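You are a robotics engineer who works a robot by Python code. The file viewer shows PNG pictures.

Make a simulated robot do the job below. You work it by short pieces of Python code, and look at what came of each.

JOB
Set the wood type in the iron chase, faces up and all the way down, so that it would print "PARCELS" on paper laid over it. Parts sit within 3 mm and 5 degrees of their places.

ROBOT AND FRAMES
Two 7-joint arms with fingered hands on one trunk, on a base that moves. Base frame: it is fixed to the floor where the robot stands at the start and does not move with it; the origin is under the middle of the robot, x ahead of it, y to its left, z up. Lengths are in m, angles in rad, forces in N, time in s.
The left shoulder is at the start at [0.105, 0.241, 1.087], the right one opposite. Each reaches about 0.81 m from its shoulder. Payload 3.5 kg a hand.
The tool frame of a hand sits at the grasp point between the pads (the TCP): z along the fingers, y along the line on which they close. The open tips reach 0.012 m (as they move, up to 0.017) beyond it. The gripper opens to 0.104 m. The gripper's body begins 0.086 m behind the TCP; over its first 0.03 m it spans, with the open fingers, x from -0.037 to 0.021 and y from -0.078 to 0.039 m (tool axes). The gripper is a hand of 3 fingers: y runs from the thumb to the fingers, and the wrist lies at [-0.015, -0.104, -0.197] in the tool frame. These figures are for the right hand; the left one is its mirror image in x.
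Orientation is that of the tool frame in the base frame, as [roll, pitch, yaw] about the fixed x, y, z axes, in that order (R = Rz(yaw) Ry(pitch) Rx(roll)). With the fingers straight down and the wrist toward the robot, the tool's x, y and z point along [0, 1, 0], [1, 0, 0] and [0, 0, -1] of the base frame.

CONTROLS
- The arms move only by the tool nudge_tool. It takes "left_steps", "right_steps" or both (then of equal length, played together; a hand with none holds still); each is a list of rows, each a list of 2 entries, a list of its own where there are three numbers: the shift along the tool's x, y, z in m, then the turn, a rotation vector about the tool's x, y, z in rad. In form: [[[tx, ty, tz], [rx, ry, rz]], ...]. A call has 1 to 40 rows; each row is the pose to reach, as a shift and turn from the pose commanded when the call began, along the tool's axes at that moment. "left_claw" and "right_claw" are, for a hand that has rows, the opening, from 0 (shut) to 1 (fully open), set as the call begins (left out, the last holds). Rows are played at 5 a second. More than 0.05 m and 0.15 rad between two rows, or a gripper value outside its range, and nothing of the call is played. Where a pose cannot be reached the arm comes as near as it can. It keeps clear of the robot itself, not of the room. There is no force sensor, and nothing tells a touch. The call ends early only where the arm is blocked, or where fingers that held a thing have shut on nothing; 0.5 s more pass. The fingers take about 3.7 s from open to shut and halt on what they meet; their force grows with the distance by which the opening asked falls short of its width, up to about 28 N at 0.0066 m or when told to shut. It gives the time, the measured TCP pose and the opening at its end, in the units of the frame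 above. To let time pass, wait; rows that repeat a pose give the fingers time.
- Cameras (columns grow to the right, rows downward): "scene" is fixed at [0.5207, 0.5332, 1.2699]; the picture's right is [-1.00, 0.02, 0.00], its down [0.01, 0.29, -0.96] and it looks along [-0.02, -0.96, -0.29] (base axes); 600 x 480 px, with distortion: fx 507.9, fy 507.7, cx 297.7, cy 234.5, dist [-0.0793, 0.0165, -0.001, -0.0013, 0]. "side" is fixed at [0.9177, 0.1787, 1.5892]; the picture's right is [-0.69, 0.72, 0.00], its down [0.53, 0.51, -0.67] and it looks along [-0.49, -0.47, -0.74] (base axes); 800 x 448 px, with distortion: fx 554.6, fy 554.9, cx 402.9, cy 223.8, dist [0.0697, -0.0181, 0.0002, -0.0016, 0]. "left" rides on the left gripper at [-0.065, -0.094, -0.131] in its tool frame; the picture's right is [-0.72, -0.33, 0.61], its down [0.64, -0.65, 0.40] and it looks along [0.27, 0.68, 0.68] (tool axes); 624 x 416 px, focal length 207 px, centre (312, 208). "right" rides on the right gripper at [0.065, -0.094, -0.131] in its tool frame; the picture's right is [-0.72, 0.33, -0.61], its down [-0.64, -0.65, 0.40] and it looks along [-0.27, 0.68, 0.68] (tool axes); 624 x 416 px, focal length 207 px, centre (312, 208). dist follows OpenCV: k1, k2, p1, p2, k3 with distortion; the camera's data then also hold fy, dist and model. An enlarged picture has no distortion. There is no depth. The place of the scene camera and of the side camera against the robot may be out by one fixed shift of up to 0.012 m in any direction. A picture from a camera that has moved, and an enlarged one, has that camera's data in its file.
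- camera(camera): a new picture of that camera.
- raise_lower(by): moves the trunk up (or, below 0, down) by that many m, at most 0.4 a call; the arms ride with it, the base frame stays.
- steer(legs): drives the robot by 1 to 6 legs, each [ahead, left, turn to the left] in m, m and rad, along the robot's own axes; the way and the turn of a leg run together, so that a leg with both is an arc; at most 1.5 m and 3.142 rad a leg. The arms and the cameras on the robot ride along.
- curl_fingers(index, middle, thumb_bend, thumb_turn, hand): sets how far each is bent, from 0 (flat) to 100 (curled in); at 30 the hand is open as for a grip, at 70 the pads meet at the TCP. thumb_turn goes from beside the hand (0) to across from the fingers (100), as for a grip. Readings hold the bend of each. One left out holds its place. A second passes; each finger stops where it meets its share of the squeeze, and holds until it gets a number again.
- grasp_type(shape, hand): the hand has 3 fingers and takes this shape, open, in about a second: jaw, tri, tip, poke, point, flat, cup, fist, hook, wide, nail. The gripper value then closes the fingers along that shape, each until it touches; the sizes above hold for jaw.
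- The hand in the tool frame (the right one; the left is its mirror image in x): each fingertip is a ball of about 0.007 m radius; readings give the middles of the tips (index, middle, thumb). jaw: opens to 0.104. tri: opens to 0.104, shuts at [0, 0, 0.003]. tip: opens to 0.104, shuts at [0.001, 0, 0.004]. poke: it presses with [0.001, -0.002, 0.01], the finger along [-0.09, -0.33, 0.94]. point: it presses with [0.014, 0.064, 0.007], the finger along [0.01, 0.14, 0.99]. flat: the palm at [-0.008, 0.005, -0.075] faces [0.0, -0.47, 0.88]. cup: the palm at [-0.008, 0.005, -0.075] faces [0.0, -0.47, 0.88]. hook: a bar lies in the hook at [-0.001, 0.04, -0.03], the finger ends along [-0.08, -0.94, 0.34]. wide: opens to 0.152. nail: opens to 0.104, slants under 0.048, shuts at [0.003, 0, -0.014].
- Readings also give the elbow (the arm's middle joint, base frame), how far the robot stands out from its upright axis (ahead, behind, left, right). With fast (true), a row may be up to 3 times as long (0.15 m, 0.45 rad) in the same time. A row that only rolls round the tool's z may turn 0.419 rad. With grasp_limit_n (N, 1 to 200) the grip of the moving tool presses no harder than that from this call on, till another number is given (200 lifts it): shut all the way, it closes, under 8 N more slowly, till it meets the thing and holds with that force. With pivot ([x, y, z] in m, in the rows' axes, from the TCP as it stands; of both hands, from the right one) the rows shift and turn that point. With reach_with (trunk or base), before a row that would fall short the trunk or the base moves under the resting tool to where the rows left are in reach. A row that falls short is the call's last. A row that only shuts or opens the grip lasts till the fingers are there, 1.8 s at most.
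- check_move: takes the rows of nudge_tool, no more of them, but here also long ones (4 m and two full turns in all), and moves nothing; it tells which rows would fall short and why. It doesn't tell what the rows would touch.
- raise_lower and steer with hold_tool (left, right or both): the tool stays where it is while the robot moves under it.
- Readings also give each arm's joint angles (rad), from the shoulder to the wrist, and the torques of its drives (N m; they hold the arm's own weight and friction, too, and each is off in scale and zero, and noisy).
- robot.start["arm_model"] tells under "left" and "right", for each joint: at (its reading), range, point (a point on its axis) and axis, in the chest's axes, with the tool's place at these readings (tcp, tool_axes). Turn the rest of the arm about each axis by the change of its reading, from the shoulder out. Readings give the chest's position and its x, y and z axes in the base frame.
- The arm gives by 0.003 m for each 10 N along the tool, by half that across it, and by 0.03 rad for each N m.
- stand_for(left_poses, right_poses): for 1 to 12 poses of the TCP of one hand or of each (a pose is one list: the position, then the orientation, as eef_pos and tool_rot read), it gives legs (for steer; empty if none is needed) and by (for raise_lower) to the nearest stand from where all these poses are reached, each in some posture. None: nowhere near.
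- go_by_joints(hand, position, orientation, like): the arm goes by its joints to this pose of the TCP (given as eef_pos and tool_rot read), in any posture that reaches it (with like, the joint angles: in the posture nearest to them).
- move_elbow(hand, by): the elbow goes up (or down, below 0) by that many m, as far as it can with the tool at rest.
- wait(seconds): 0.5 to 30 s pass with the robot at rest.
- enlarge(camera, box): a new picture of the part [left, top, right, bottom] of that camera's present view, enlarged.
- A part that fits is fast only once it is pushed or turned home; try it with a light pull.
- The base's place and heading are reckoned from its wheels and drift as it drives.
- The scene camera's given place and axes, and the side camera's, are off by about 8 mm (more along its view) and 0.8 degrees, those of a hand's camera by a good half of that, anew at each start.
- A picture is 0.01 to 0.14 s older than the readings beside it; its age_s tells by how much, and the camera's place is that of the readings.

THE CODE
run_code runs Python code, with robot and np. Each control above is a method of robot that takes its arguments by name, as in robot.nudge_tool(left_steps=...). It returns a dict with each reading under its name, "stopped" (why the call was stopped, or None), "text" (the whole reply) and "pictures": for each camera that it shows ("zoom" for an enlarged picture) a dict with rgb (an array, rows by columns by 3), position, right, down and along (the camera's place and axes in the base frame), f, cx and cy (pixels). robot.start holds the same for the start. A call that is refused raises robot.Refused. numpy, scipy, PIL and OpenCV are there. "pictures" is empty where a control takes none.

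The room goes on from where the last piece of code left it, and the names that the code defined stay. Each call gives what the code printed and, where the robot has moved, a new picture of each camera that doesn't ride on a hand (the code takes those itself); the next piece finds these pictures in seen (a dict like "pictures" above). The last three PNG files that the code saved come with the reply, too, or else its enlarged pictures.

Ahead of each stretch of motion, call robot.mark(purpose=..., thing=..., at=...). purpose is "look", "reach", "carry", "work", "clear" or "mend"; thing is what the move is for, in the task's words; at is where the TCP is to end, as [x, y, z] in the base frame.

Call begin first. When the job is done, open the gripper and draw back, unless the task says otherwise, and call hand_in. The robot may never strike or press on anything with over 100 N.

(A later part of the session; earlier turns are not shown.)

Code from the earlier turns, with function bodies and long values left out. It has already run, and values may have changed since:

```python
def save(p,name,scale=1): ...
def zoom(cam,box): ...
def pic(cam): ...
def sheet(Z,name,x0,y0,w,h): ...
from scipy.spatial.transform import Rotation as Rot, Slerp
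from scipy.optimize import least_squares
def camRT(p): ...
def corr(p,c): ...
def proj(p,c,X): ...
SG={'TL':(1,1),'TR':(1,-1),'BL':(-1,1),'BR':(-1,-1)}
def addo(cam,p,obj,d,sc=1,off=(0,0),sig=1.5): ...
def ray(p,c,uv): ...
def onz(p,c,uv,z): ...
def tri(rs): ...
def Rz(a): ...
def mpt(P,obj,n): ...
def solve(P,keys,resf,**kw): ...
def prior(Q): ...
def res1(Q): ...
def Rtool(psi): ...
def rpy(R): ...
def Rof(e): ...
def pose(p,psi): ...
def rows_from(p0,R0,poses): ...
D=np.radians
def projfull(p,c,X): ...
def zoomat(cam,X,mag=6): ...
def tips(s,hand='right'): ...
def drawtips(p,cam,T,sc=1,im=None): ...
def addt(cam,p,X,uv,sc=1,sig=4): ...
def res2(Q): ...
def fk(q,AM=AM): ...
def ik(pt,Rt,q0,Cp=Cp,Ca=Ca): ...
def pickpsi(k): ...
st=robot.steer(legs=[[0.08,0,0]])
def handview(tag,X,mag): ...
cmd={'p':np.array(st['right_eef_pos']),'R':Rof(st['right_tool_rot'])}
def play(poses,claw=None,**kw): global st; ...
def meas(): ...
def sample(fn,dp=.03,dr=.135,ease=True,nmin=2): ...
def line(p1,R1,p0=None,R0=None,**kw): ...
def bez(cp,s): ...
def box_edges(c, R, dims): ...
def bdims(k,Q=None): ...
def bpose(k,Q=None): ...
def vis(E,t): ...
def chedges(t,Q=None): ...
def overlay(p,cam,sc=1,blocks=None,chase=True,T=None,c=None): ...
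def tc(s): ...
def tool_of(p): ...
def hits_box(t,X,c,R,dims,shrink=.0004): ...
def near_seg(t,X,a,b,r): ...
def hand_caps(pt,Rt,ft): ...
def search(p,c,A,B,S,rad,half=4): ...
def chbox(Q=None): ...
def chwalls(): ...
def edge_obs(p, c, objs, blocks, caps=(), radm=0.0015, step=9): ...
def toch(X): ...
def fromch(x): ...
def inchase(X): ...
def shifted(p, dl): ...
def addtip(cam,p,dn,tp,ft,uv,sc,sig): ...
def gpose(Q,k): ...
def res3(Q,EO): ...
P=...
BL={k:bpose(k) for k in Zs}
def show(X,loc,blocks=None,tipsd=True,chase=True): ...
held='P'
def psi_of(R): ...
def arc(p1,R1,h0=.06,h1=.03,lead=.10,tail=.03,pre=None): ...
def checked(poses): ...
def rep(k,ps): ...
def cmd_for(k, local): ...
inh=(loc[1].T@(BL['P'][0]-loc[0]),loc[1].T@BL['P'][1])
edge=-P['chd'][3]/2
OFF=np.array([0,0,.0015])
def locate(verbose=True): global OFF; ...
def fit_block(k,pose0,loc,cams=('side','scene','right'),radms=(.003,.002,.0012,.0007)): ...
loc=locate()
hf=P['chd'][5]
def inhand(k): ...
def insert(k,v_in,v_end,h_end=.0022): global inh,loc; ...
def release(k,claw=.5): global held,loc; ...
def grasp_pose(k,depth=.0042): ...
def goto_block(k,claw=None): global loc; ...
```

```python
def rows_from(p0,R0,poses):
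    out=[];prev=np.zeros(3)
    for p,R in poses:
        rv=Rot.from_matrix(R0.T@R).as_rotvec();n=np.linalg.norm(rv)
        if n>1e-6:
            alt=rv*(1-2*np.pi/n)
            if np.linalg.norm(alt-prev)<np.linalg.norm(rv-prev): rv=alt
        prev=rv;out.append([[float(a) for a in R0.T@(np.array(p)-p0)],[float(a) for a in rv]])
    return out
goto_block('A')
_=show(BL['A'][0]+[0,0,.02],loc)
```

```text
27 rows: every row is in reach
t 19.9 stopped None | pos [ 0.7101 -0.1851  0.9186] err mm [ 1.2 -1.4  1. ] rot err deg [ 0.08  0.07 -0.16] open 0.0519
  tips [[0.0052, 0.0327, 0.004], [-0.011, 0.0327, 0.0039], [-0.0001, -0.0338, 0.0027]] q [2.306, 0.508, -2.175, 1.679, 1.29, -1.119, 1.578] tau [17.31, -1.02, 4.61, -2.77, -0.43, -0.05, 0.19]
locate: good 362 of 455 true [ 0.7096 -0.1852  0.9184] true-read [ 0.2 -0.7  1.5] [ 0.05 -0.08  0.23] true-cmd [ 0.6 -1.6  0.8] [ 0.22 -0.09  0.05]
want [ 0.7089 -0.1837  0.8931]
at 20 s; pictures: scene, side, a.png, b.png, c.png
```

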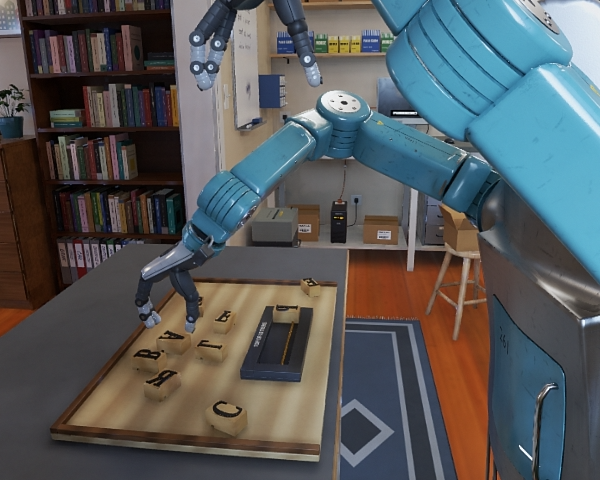

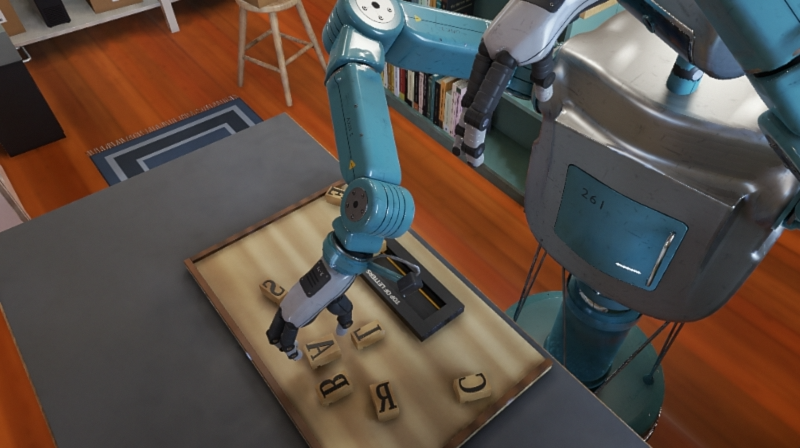

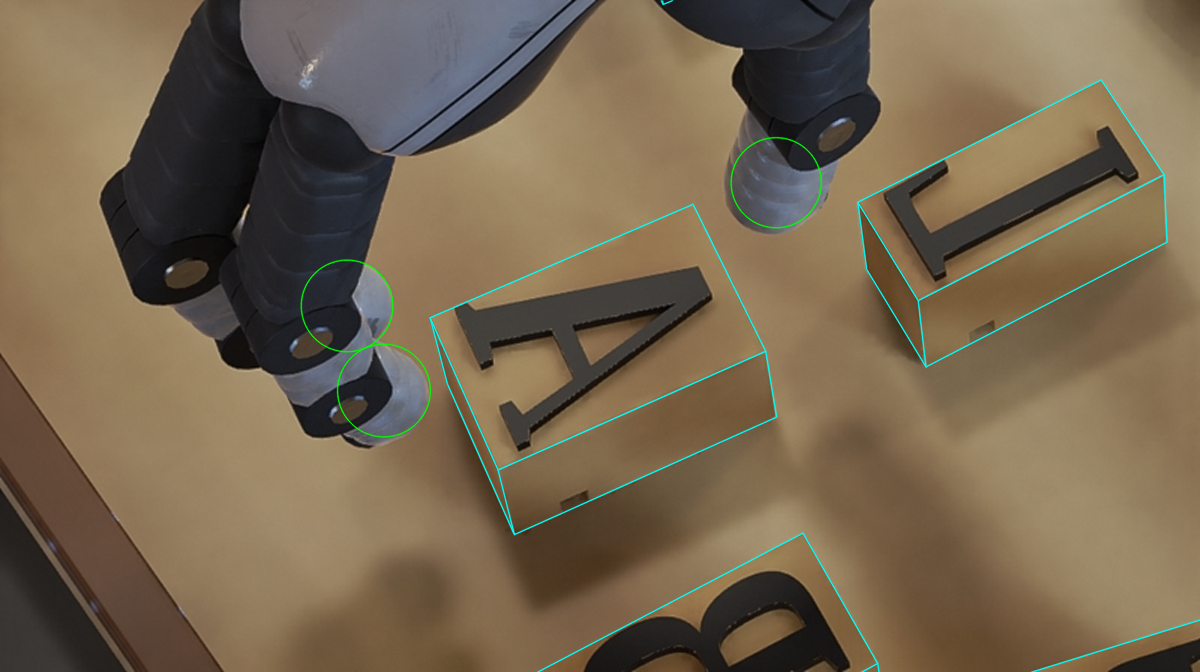

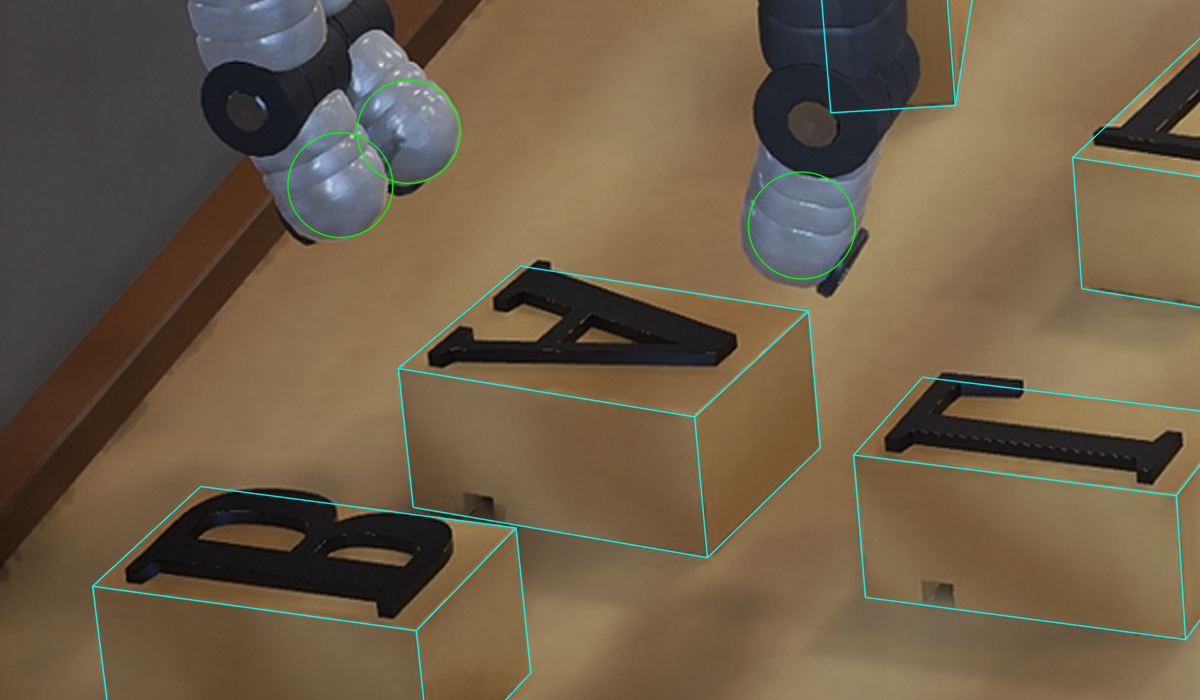

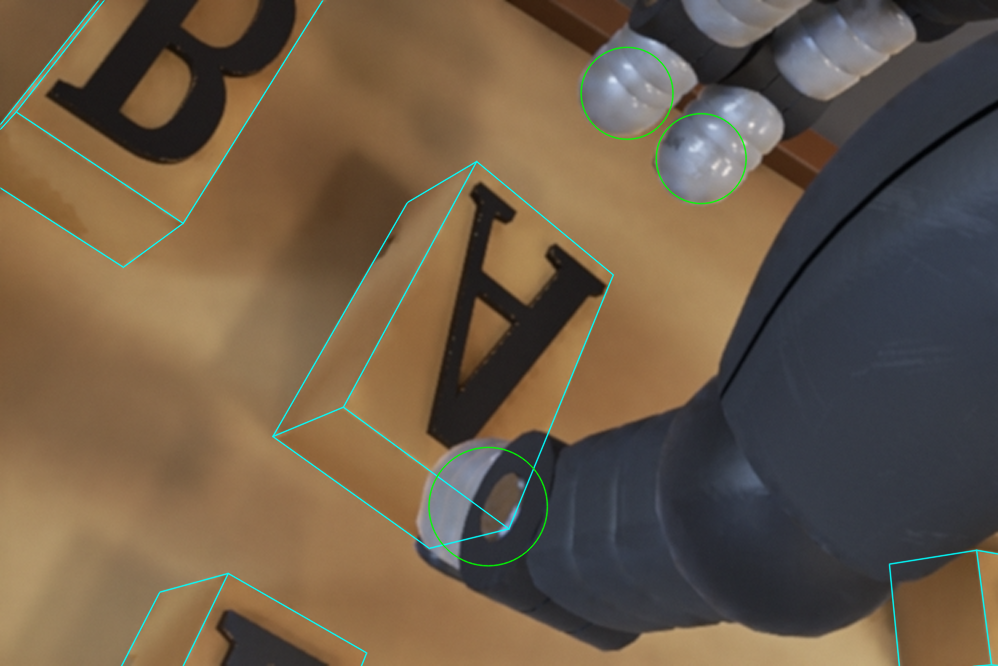

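```python
def take(k,depth=.0042,tol=.0015):
    global loc,held,inh
    g,Rg=grasp_pose(k,depth)
    play(line(g-(loc[0]-cmd['p']),Rg,dp=.012))
    loc=locate();e=Rg.T@(loc[0]-g);print('grasp error (tool axes, mm)',np.round(e*1e3,1))
    assert np.abs(e).max()<tol
    close(k)
def close(k):
    global loc,held,inh
    play([(cmd['p'],cmd['R'])],claw=.36,grasp_limit_n=8)
    held=k;loc=locate();BL[k]=fit_block(k,BL[k],loc,radms=(.002,.0012,.0007));inh=inhand(k);print('in hand',inh[0])
take('A')
_=show(BL['A'][0]+[0,0,.01],loc,tipsd=False)
```

```text
t 21.0 stopped None | pos [ 0.7095 -0.1818  0.8933] err mm [1.2 0.3 1. ] rot err deg [ 0.03  0.09 -0.04] open 0.0519
  tips [[0.0052, 0.0327, 0.004], [-0.011, 0.0327, 0.0039], [-0.0001, -0.0338, 0.0027]] q [2.253, 0.499, -2.185, 1.686, 1.23, -1.101, 1.628] tau [16.88, -0.67, 4.6, -2.23, -0.49, 0.03, 0.17]
locate: good 383 of 500 true [ 0.7088 -0.1828  0.8928] true-read [-0.8 -0.6 -0.5] [0.03 0.09 0.13] true-cmd [ 0.5 -0.7  0.5] [0.19 0.07 0.12]
grasp error (tool axes, mm) [ 0.8 -0.4  0.3]
t 22.3 stopped None | pos [ 0.7095 -0.1818  0.8938] err mm [1.2 0.3 1.5] rot err deg [ 0.08  0.07 -0.04] open 0.0393
  tips [[0.0056, 0.0277, 0.004], [-0.0113, 0.0264, 0.0044], [0.0005, -0.03, 0.003]] q [2.255, 0.499, -2.185, 1.686, 1.23, -1.101, 1.628] tau [16.92, -0.43, 4.69, -2.39, -0.43, 0.0, 0.09]
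locate: good 344 of 441 true [ 0.7088 -0.1828  0.8933] true-read [-0.8 -0.6 -0.5] [0.02 0.07 0.13] true-cmd [ 0.6 -0.7  0.9] [0.22 0.02 0.11]
fit A n [('side', 116), ('scene', 85), ('right', 97)] med 0.41 moved mm [-0.5  0.2  0.3] deg [ 0.1 -0.9  0.6]
in hand [-0.0029 -0.0007  0.0202]
at 22 s; pictures: scene, side, a.png, b.png, c.png
```

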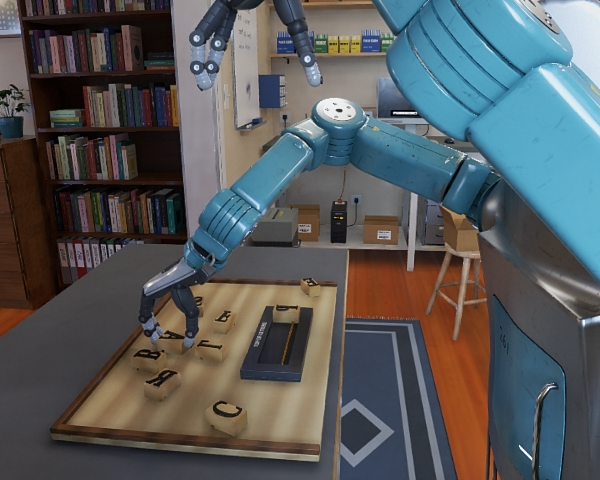

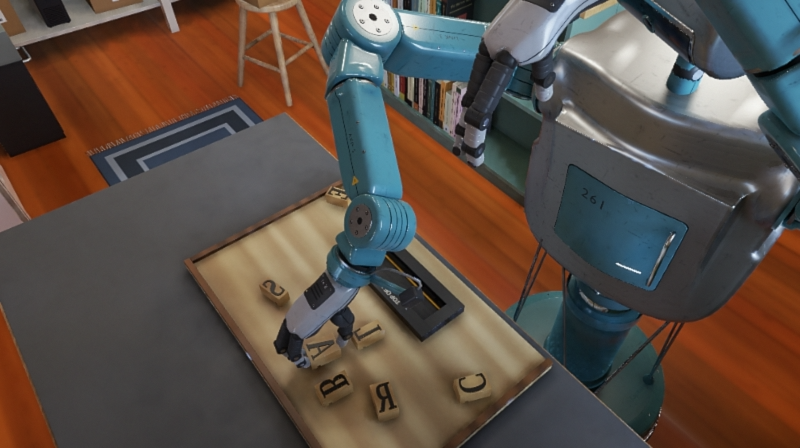

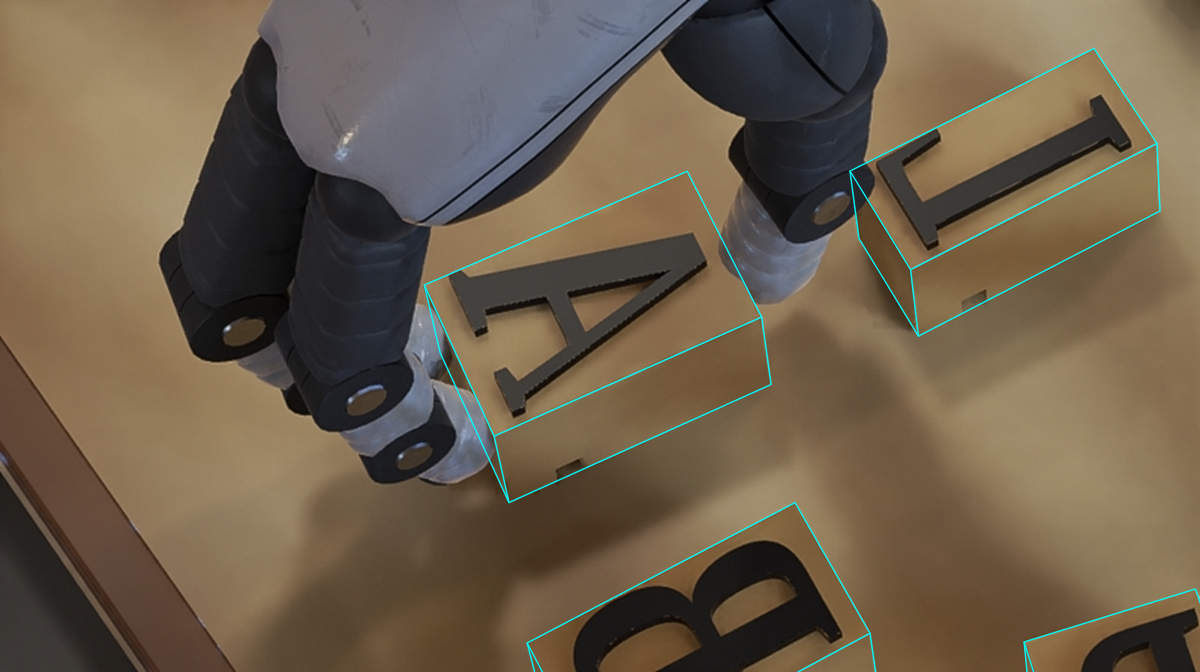

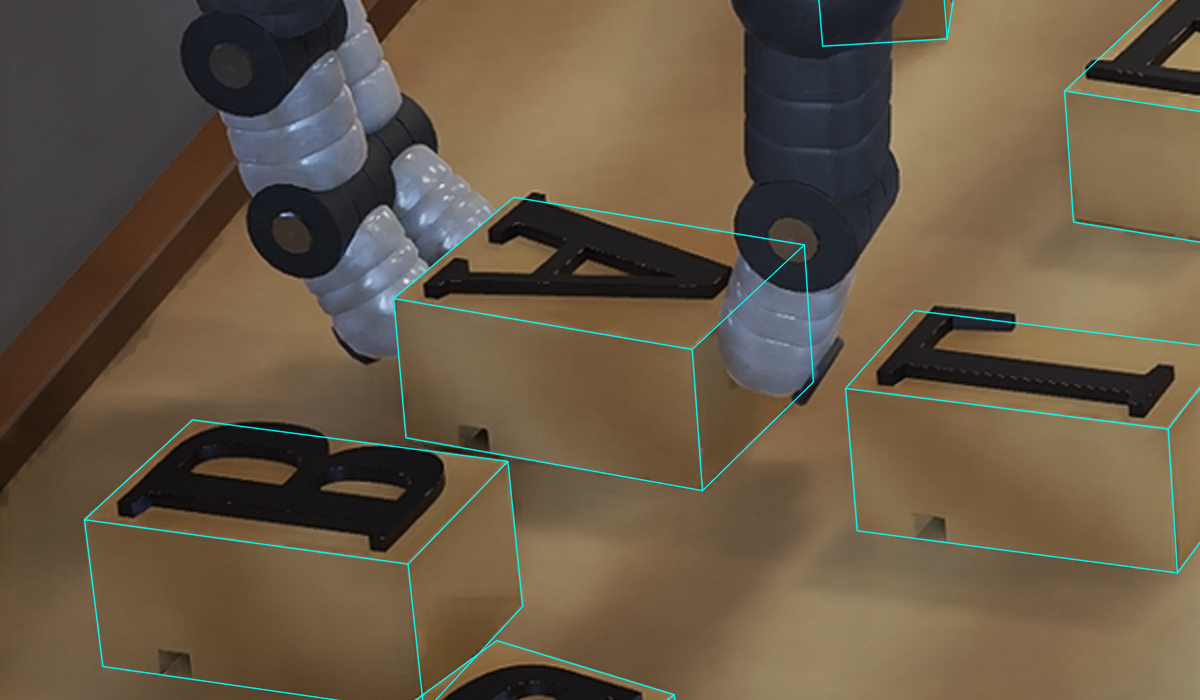

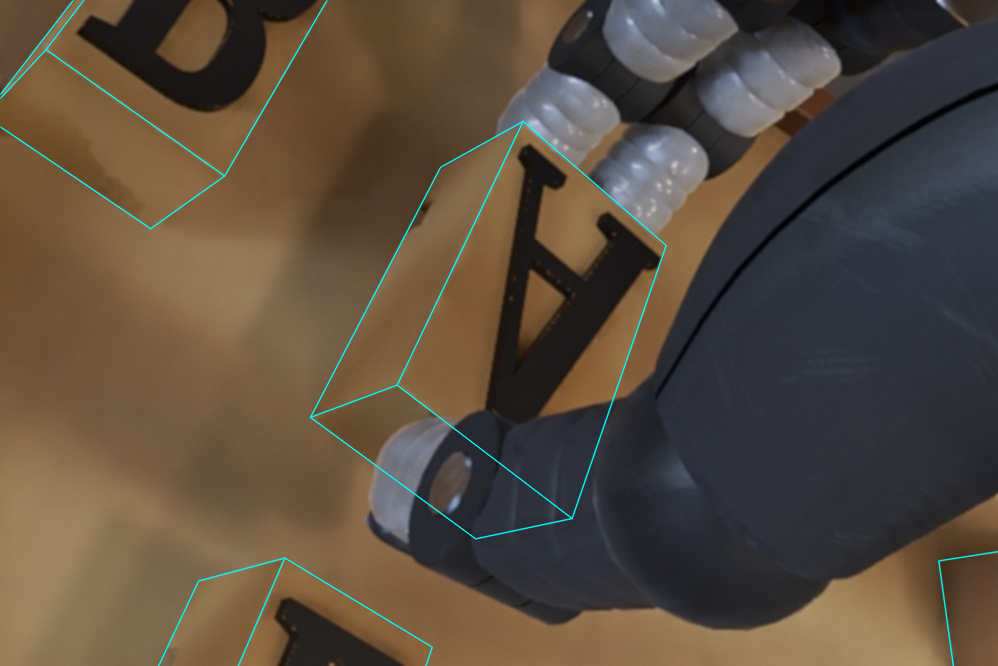

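```python
hf=P['chd'][5]=.0060
WORD='PARCELS'
def vnext(k):
    j=WORD[WORD.index(k)-1];return toch(BL[j][0])[1]+P[j][3]/2+P[k][3]/2
def carry(k,gap=.006,h=.018,h0=.07,h1=.04):
    global loc
    p1,R1=cmd_for(k,[0,vnext(k)+gap,hf+h])
    robot.mark(purpose='carry',thing='wood type '+k,at=[float(a) for a in cmd_for(k,[0,vnext(k),hf+.001])[0]])
    play(checked(arc(p1,R1,h0,h1)))
    loc=locate()
    BL[k]=fit_block(k,(loc[0]+loc[1]@inh[0],loc[1]@inh[1]),loc)
carry('A')
_=show(BL['A'][0],loc,tipsd=False)
```

```text
27 rows: every row is in reach
t 28.2 stopped None | pos [ 0.532  -0.2391  0.9173] err mm [ 0.1 -0.1  1.3] rot err deg [-0.07  0.07  0.11] open 0.0392
  tips [[0.0056, 0.0277, 0.004], [-0.0101, 0.0258, 0.004], [0.0001, -0.0279, 0.0035]] q [1.993, 0.733, -1.749, 1.56, 2.238, -1.874, -2.128] tau [15.33, -0.32, 4.53, -0.64, 0.24, -0.16, 0.16]
locate: good 205 of 262 true [ 0.5324 -0.2398  0.9173] true-read [-2.4  1.3  1.2] [0.03 0.25 0.15] true-cmd [ 0.5 -0.8  1.3] [-0.29  0.25  0.31]
fit A n [('side', 38), ('scene', 60), ('right', 33)] med 0.33 moved mm [-1.   0.9 -1.7] deg [-0.8 -5.   0. ]
   A in chase frame: u 0.13  v -40.13 (-54.96..-25.30)  over floor 16.70 rot deg [-0.3 -4.7  0.2]
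at 28 s; pictures: scene, side, a.png, b.png, c.png
```

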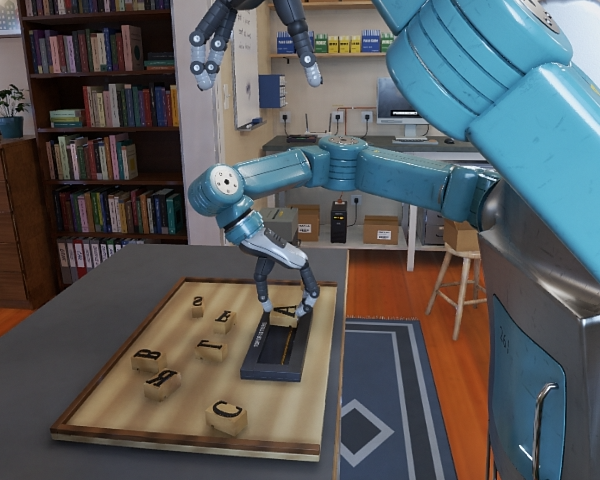

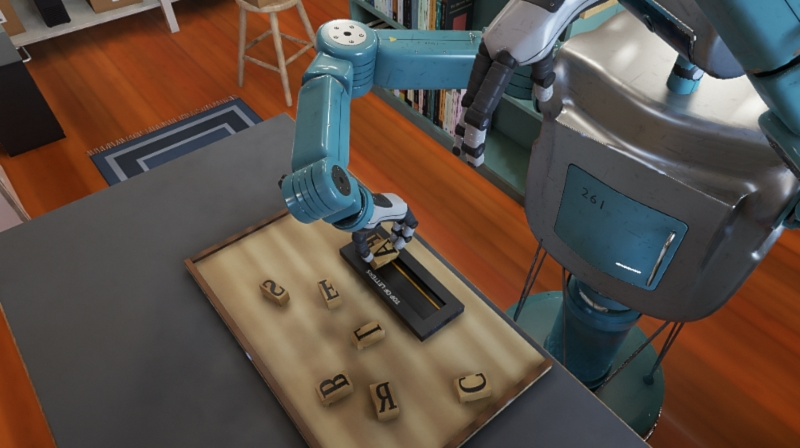

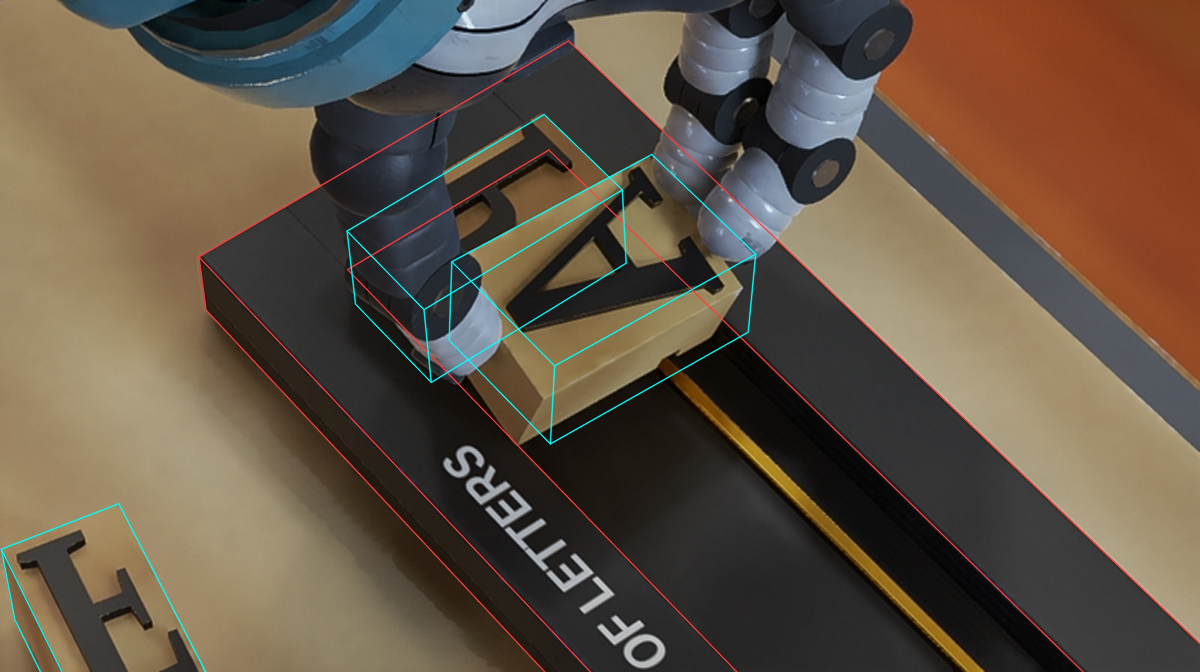

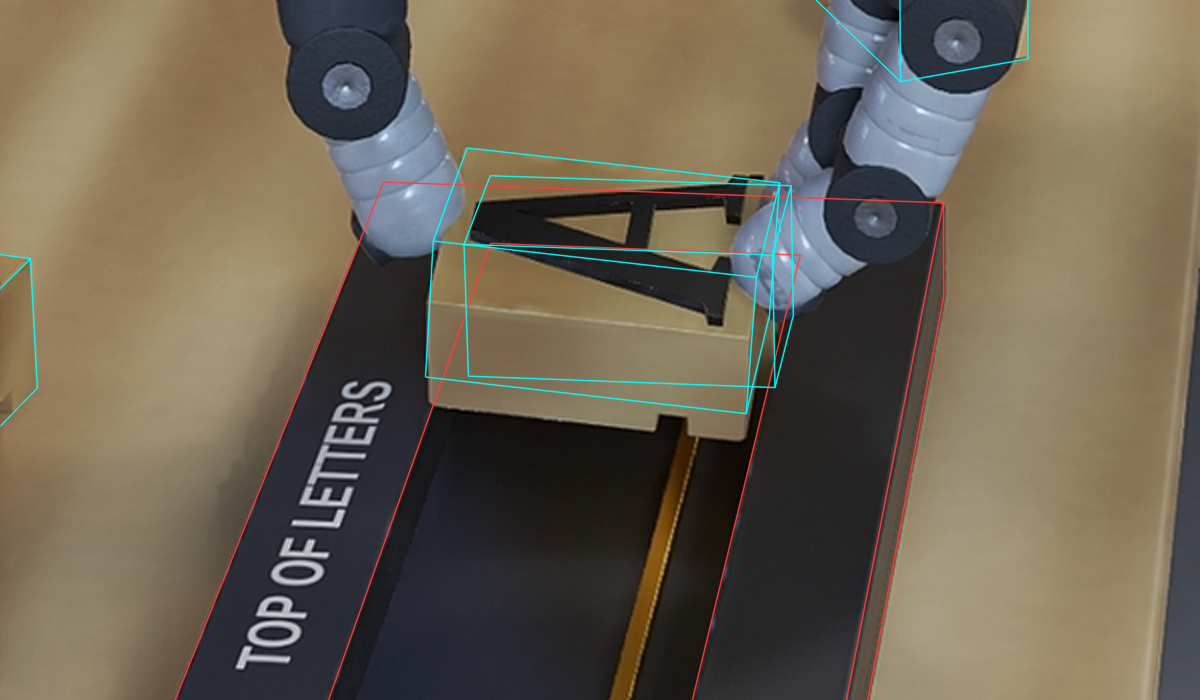

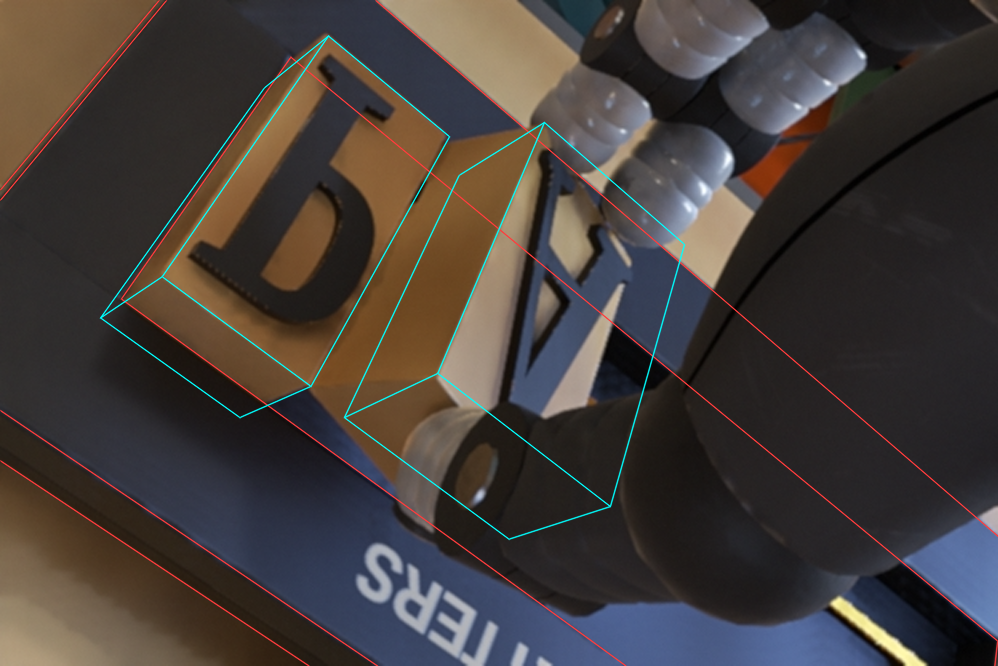

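```python
a_,b_,c_=_
def manual_fit(k,pose0,pts):
    c0,R0=pose0;dm=np.array(bdims(k))
    def ps(x): return c0+x[:3],Rot.from_rotvec(x[3:]).as_matrix()@R0
    def f(x):
        c,R=ps(x)
        return np.concatenate([proj(p,P[cam],c+R@(np.array([SG[n[1:]][0]/2,SG[n[1:]][1]/2,n[0]=='t'])*dm))[0]-np.array(uv) for cam,p,n,uv in pts])
    s=least_squares(f,np.zeros(6),x_scale=.001,loss='soft_l1');print(np.round(s.fun,1));return ps(s.x)
pts=[('side',a_,n,np.array(uv)/1.5) for n,uv in dict(tTL=(543,398),tBL=(741,290),bTL=(519,444)).items()]
pts+=[('scene',b_,n,(np.array(uv)+[0,130])/2) for n,uv in dict(tTL=(426,301),tBL=(749,338),bTL=(430,403),bBL=(745,441)).items()]
pts+=[('right',c_,n,np.array(uv)/1.6) for n,uv in dict(tTR=(436,376),tBR=(538,127)).items()]
g0=manual_fit('A',BL['A'],pts);rep('A',g0)
BL['A']=fit_block('A',g0,loc,radms=(.001,.0007))
def corners(k):
    c,R=BL[k];dm=np.array(bdims(k))
    for t in 'bt':
        print({t+n:np.round((toch(c+R@(np.array([SG[n][0]/2,SG[n][1]/2,t=='t'])*dm))-[0,0,hf])*1e3,1).tolist() for n in SG})
corners('A')
T=loc[0]+np.array(st['right_fingertips'])@loc[1].T
print('tips in block',np.round((T-BL['A'][0])@BL['A'][1]*1e3,1));print('tips in chase',np.round((toch(T)-[0,0,hf])*1e3,1))
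pP=fit_block('P',BL['P'],loc,('side','right'),radms=(.0012,.0007))
_=show(BL['A'][0],loc,blocks={'A':BL['A']},tipsd=True,chase=False)
save(zoomat('right',BL['A'][0]+[0,-.005,.01],4),'c.png',2)
```

```text
[ 0.3  0.3  0.7 -1.5 -3.1  1.6  1.1 -0.2  0.2  0.4 -1.1  0.1 -0.5  0.1 -0.5  0.2  1.  -1.6]
   A in chase frame: u 1.22  v -48.40 (-63.23..-33.57)  over floor 12.83 rot deg [-20.2  -5.3  -0.4]
fit A n [('side', 104), ('scene', 104), ('right', 71)] med 0.32 moved mm [-0.   0.4  0.1] deg [-0.1  0.6 -0.4]
   A in chase frame: u 0.97  v -48.11 (-62.94..-33.28)  over floor 12.91 rot deg [-20.4  -4.6  -0.7]
{'bTL': [23.6, -34.2, 9.6], 'bTR': [22.8, -62.0, 19.9], 'bBL': [-20.8, -34.2, 5.9], 'bBR': [-21.6, -62.0, 16.3]}
{'tTL': [22.0, -26.9, 28.9], 'tTR': [21.2, -54.7, 39.3], 'tBL': [-22.4, -27.0, 25.3], 'tBR': [-23.2, -54.8, 35.6]}
tips in block [[-27.9  -9.3  21.8]
 [-26.    5.4  27.2]
 [ 27.6  -3.3  20.4]]
tips in chase [[-28.8 -49.3  34.3]
 [-26.8 -33.6  34.3]
 [ 26.8 -44.   35.3]]
fit P n [('side', 12), ('right', 77)] med 0.13 moved mm [ 0.4 -0.8  0.8] deg [-0.8  0.1  0.2]
   P in chase frame: u 0.85  v -74.20 (-86.04..-62.36)  over floor 0.94 rot deg [-0.   0.3  0. ]
at 28 s; pictures: a.png, b.png, c.png
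```

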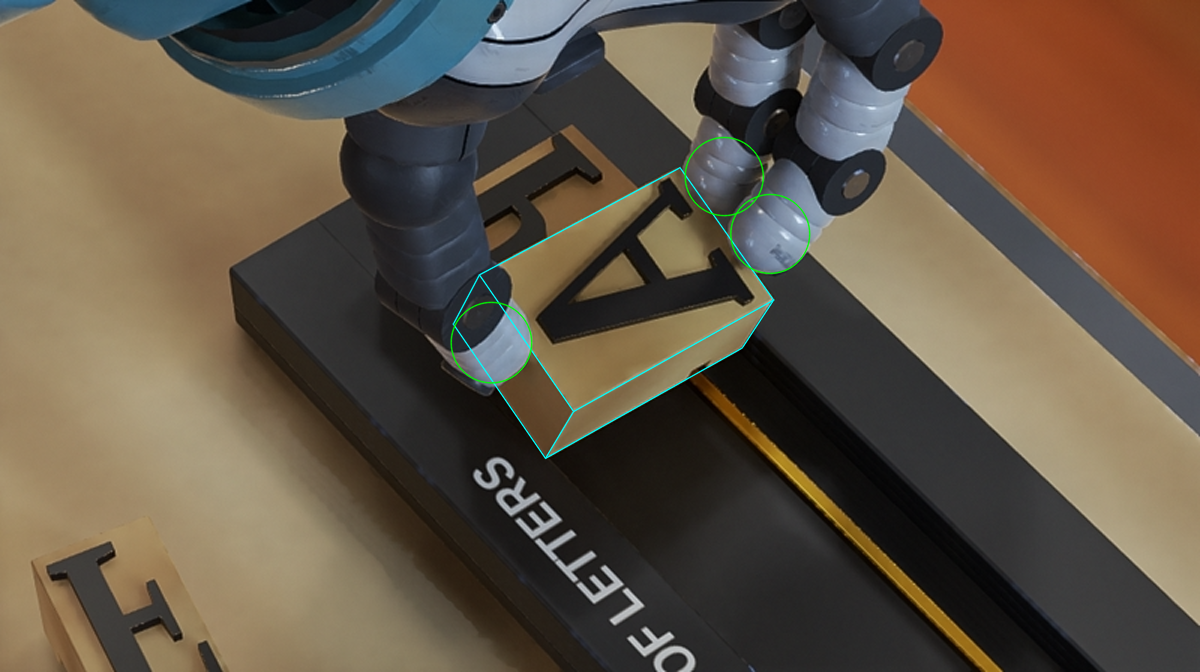

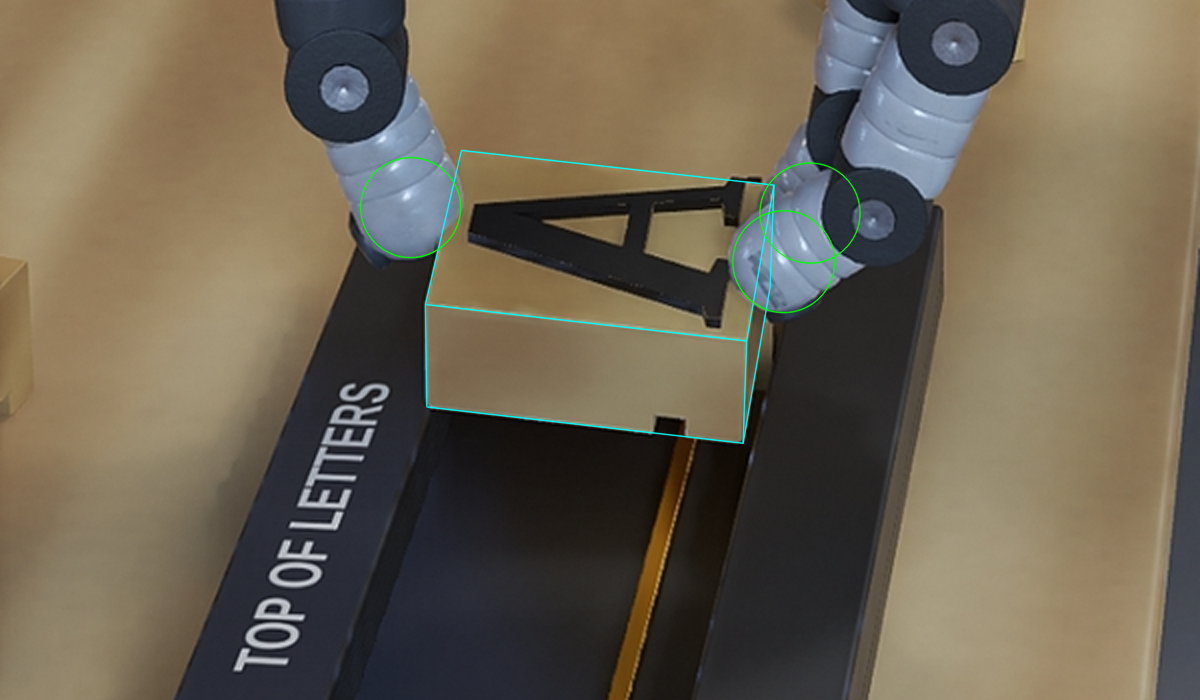

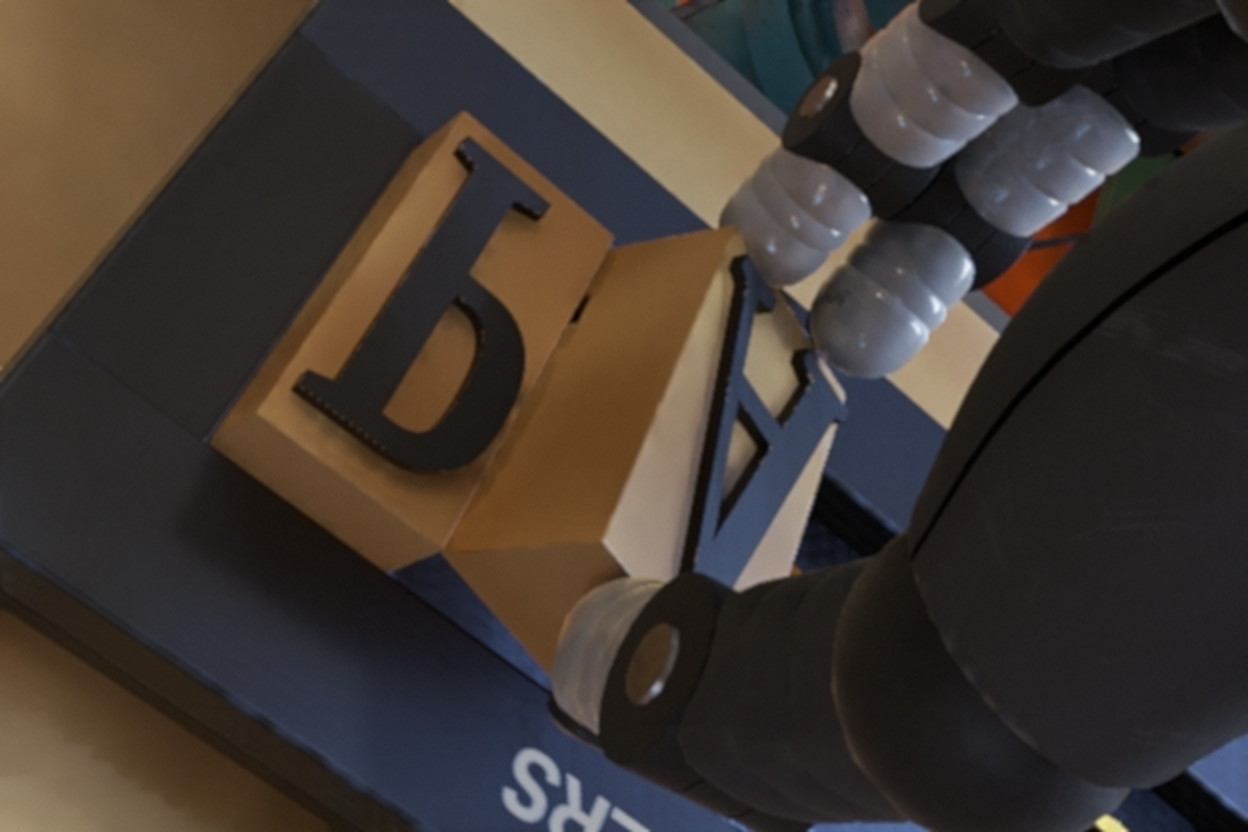

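```python
Rc=Rz(P['ch'][2]);inh=inhand('A')
piv=fromch([.0236,-.0342,hf+.0096]);Rd=Rot.from_rotvec(Rc@D([0,3.5,0])).as_matrix()
offc=loc[0]-cmd['p']
def mv(d,f=1):
    Rf=Rot.from_rotvec(Rc@D([0,3.5*f,0])).as_matrix()
    return piv+Rf@(loc[0]-piv)+Rc@np.array(d)-offc,Rf@cmd['R']
ps=[mv([-.0008,.001,.0004],.5),mv([-.0015,.002,.0004]),mv([-.0015,.0022,-.002]),mv([-.0014,.0022,-.005]),mv([-.0013,.0022,-.008])]
robot.mark(purpose='mend',thing='wood type A',at=[float(a) for a in ps[-1][0]])
play(checked(ps))
loc=locate()
BL['A']=fit_block('A',(loc[0]+loc[1]@inh[0],loc[1]@inh[1]),loc);corners('A')
_=show(BL['A'][0],loc,blocks={'A':BL['A']},tipsd=False,chase=False)
```

```text
5 rows: every row is in reach
t 29.6 stopped None | pos [ 0.5342 -0.2369  0.9101] err mm [ 1.5 -0.1  0.7] rot err deg [-0.37 -0.29 -0.04] open 0.0401
  tips [[0.0056, 0.0277, 0.004], [-0.0101, 0.0258, 0.004], [0.0001, -0.0279, 0.0035]] q [1.96, 0.7, -1.751, 1.499, 2.257, -1.904, -2.145] tau [15.52, -1.05, 4.78, -0.73, 0.35, -0.34, 0.18]
locate: good 233 of 262 true [ 0.5334 -0.2378  0.9101] true-read [-3.2  2.5  2. ] [0.09 0.26 0.25] true-cmd [ 0.7 -0.9  0.7] [-0.64  0.06  0.28]
fit A n [('side', 60), ('scene', 95), ('right', 69)] med 0.36 moved mm [-0.4 -0.3  0.1] deg [-3.  1.  1.]
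   A in chase frame: u -0.20  v -47.22 (-62.05..-32.40)  over floor 6.09 rot deg [-23.8  -1.    0.9]
{'bTL': [21.9, -33.2, 0.4], 'bTR': [22.2, -60.4, 12.4], 'bBL': [-22.6, -34.1, -0.2], 'bBR': [-22.3, -61.2, 11.8]}
{'tTL': [21.5, -24.9, 19.4], 'tTR': [21.8, -52.0, 31.4], 'tBL': [-23.0, -25.7, 18.8], 'tBR': [-22.7, -52.8, 30.8]}
at 30 s; pictures: scene, side, a.png, b.png, c.png
```

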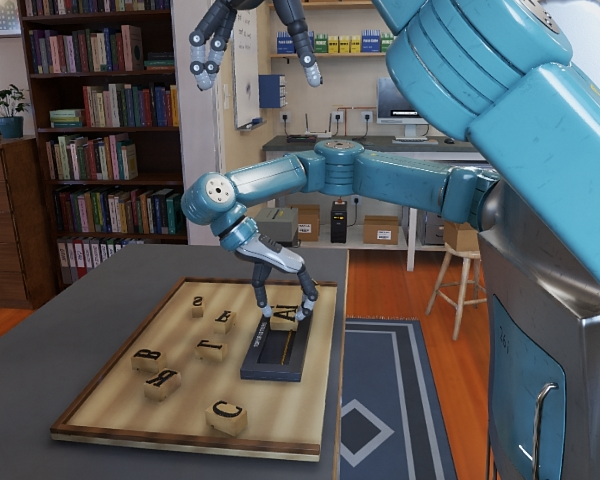

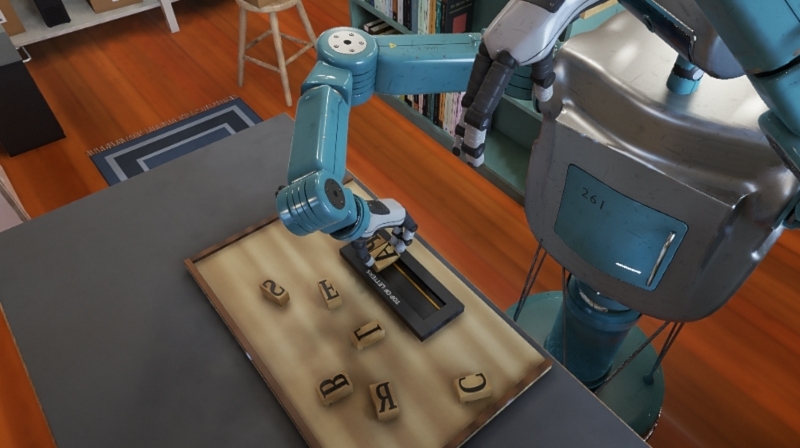

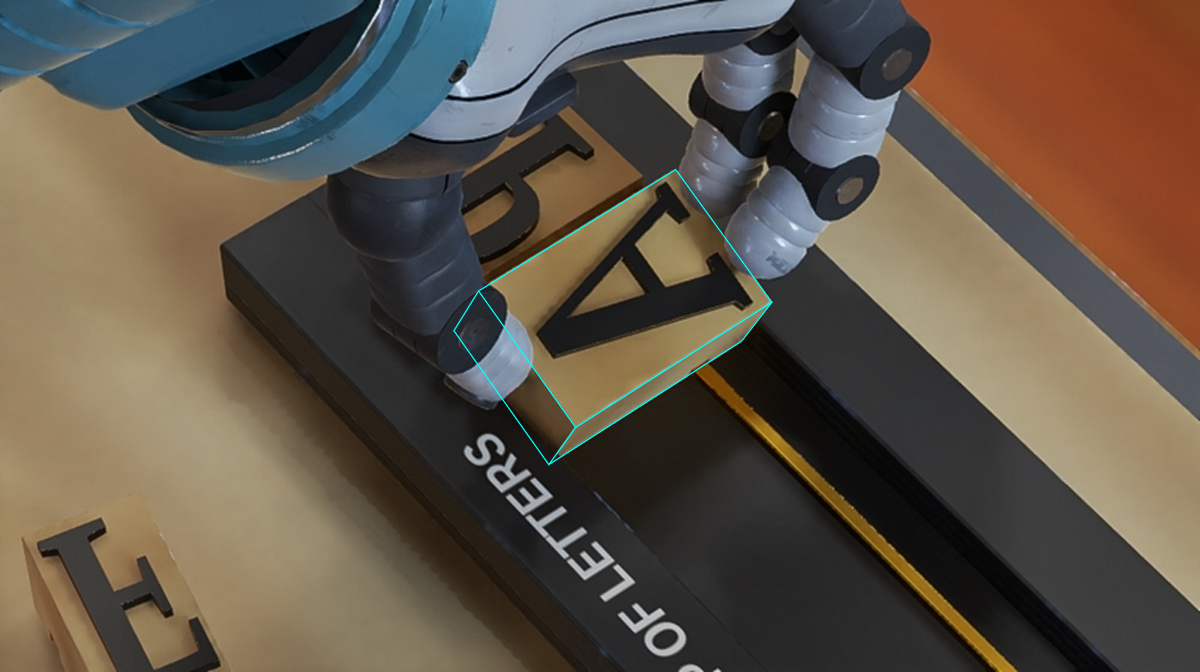

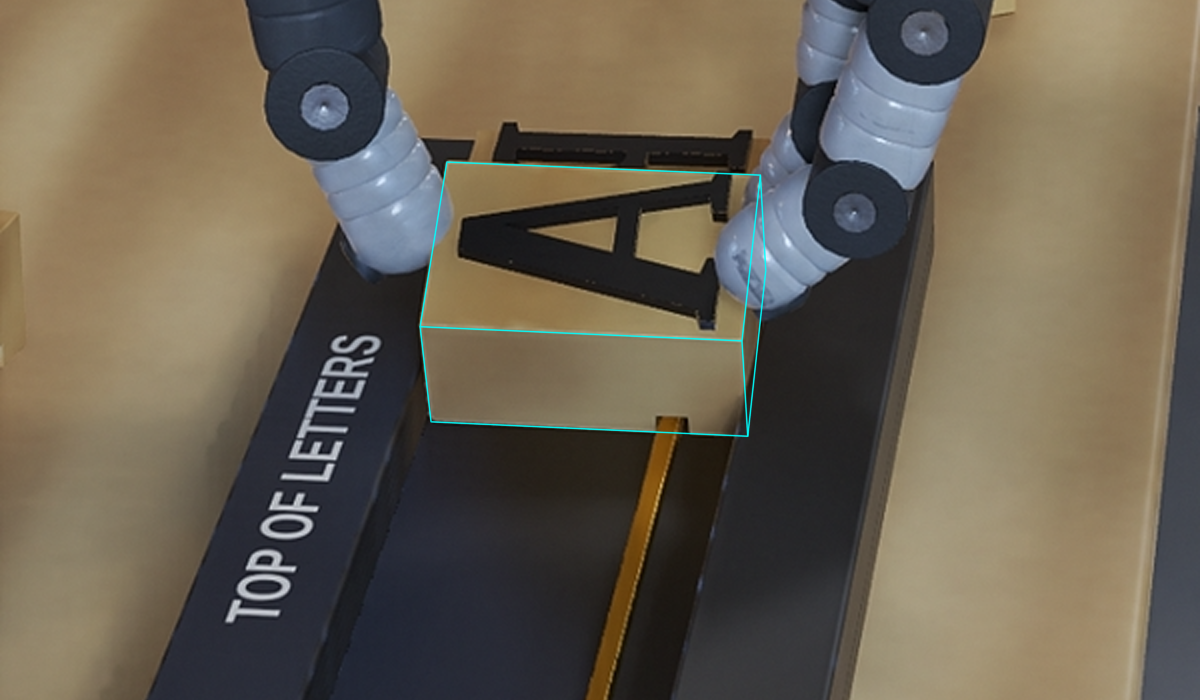

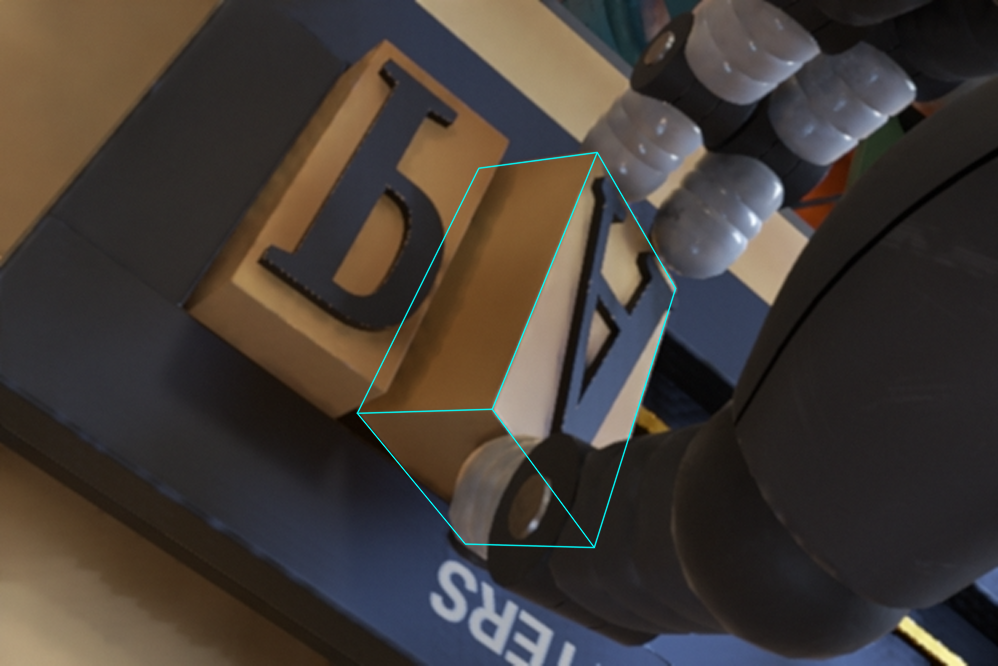

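```python
inh=inhand('A')
ps=[(cmd['p']+Rc@np.array(d),cmd['R']) for d in ([0,.001,.0006],[0,.0028,.0003])]
play(ps)
loc=locate()
BL['A']=fit_block('A',(loc[0]+loc[1]@inh[0],loc[1]@inh[1]),loc);corners('A')
_=show(BL['A'][0],loc,blocks={'A':BL['A']},tipsd=False,chase=False)
```

```text
t 30.3 stopped None | pos [ 0.5337 -0.2358  0.9113] err mm [ 0.6 -1.7  1.6] rot err deg [-0.36 -0.18 -0.04] open 0.0403
  tips [[0.0065, 0.0281, 0.0032], [-0.0101, 0.0258, 0.004], [0.0001, -0.0279, 0.0035]] q [1.958, 0.693, -1.749, 1.492, 2.257, -1.904, -2.143] tau [15.63, -0.78, 4.7, -1.02, 0.33, -0.33, 0.18]
locate: good 258 of 275 true [ 0.5344 -0.2353  0.9101] true-read [-2.1  1.6  0.2] [-0.    0.29  0.1 ] true-cmd [ 1.4 -1.3  0.4] [-0.66  0.13  0.25]
fit A n [('side', 62), ('scene', 103), ('right', 71)] med 0.24 moved mm [-0.1 -0.2 -0. ] deg [-1.1  0.2 -0.1]
   A in chase frame: u 0.36  v -45.21 (-60.04..-30.39)  over floor 6.20 rot deg [-24.9  -0.8   0.9]
{'bTL': [22.4, -31.4, 0.2], 'bTR': [22.8, -58.3, 12.7], 'bBL': [-22.1, -32.2, -0.3], 'bBR': [-21.7, -59.0, 12.2]}
{'tTL': [22.1, -22.6, 19.0], 'tTR': [22.4, -49.5, 31.5], 'tBL': [-22.4, -23.4, 18.5], 'tBR': [-22.1, -50.3, 31.0]}
at 30 s; pictures: scene, side, a.png, b.png, c.png
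```

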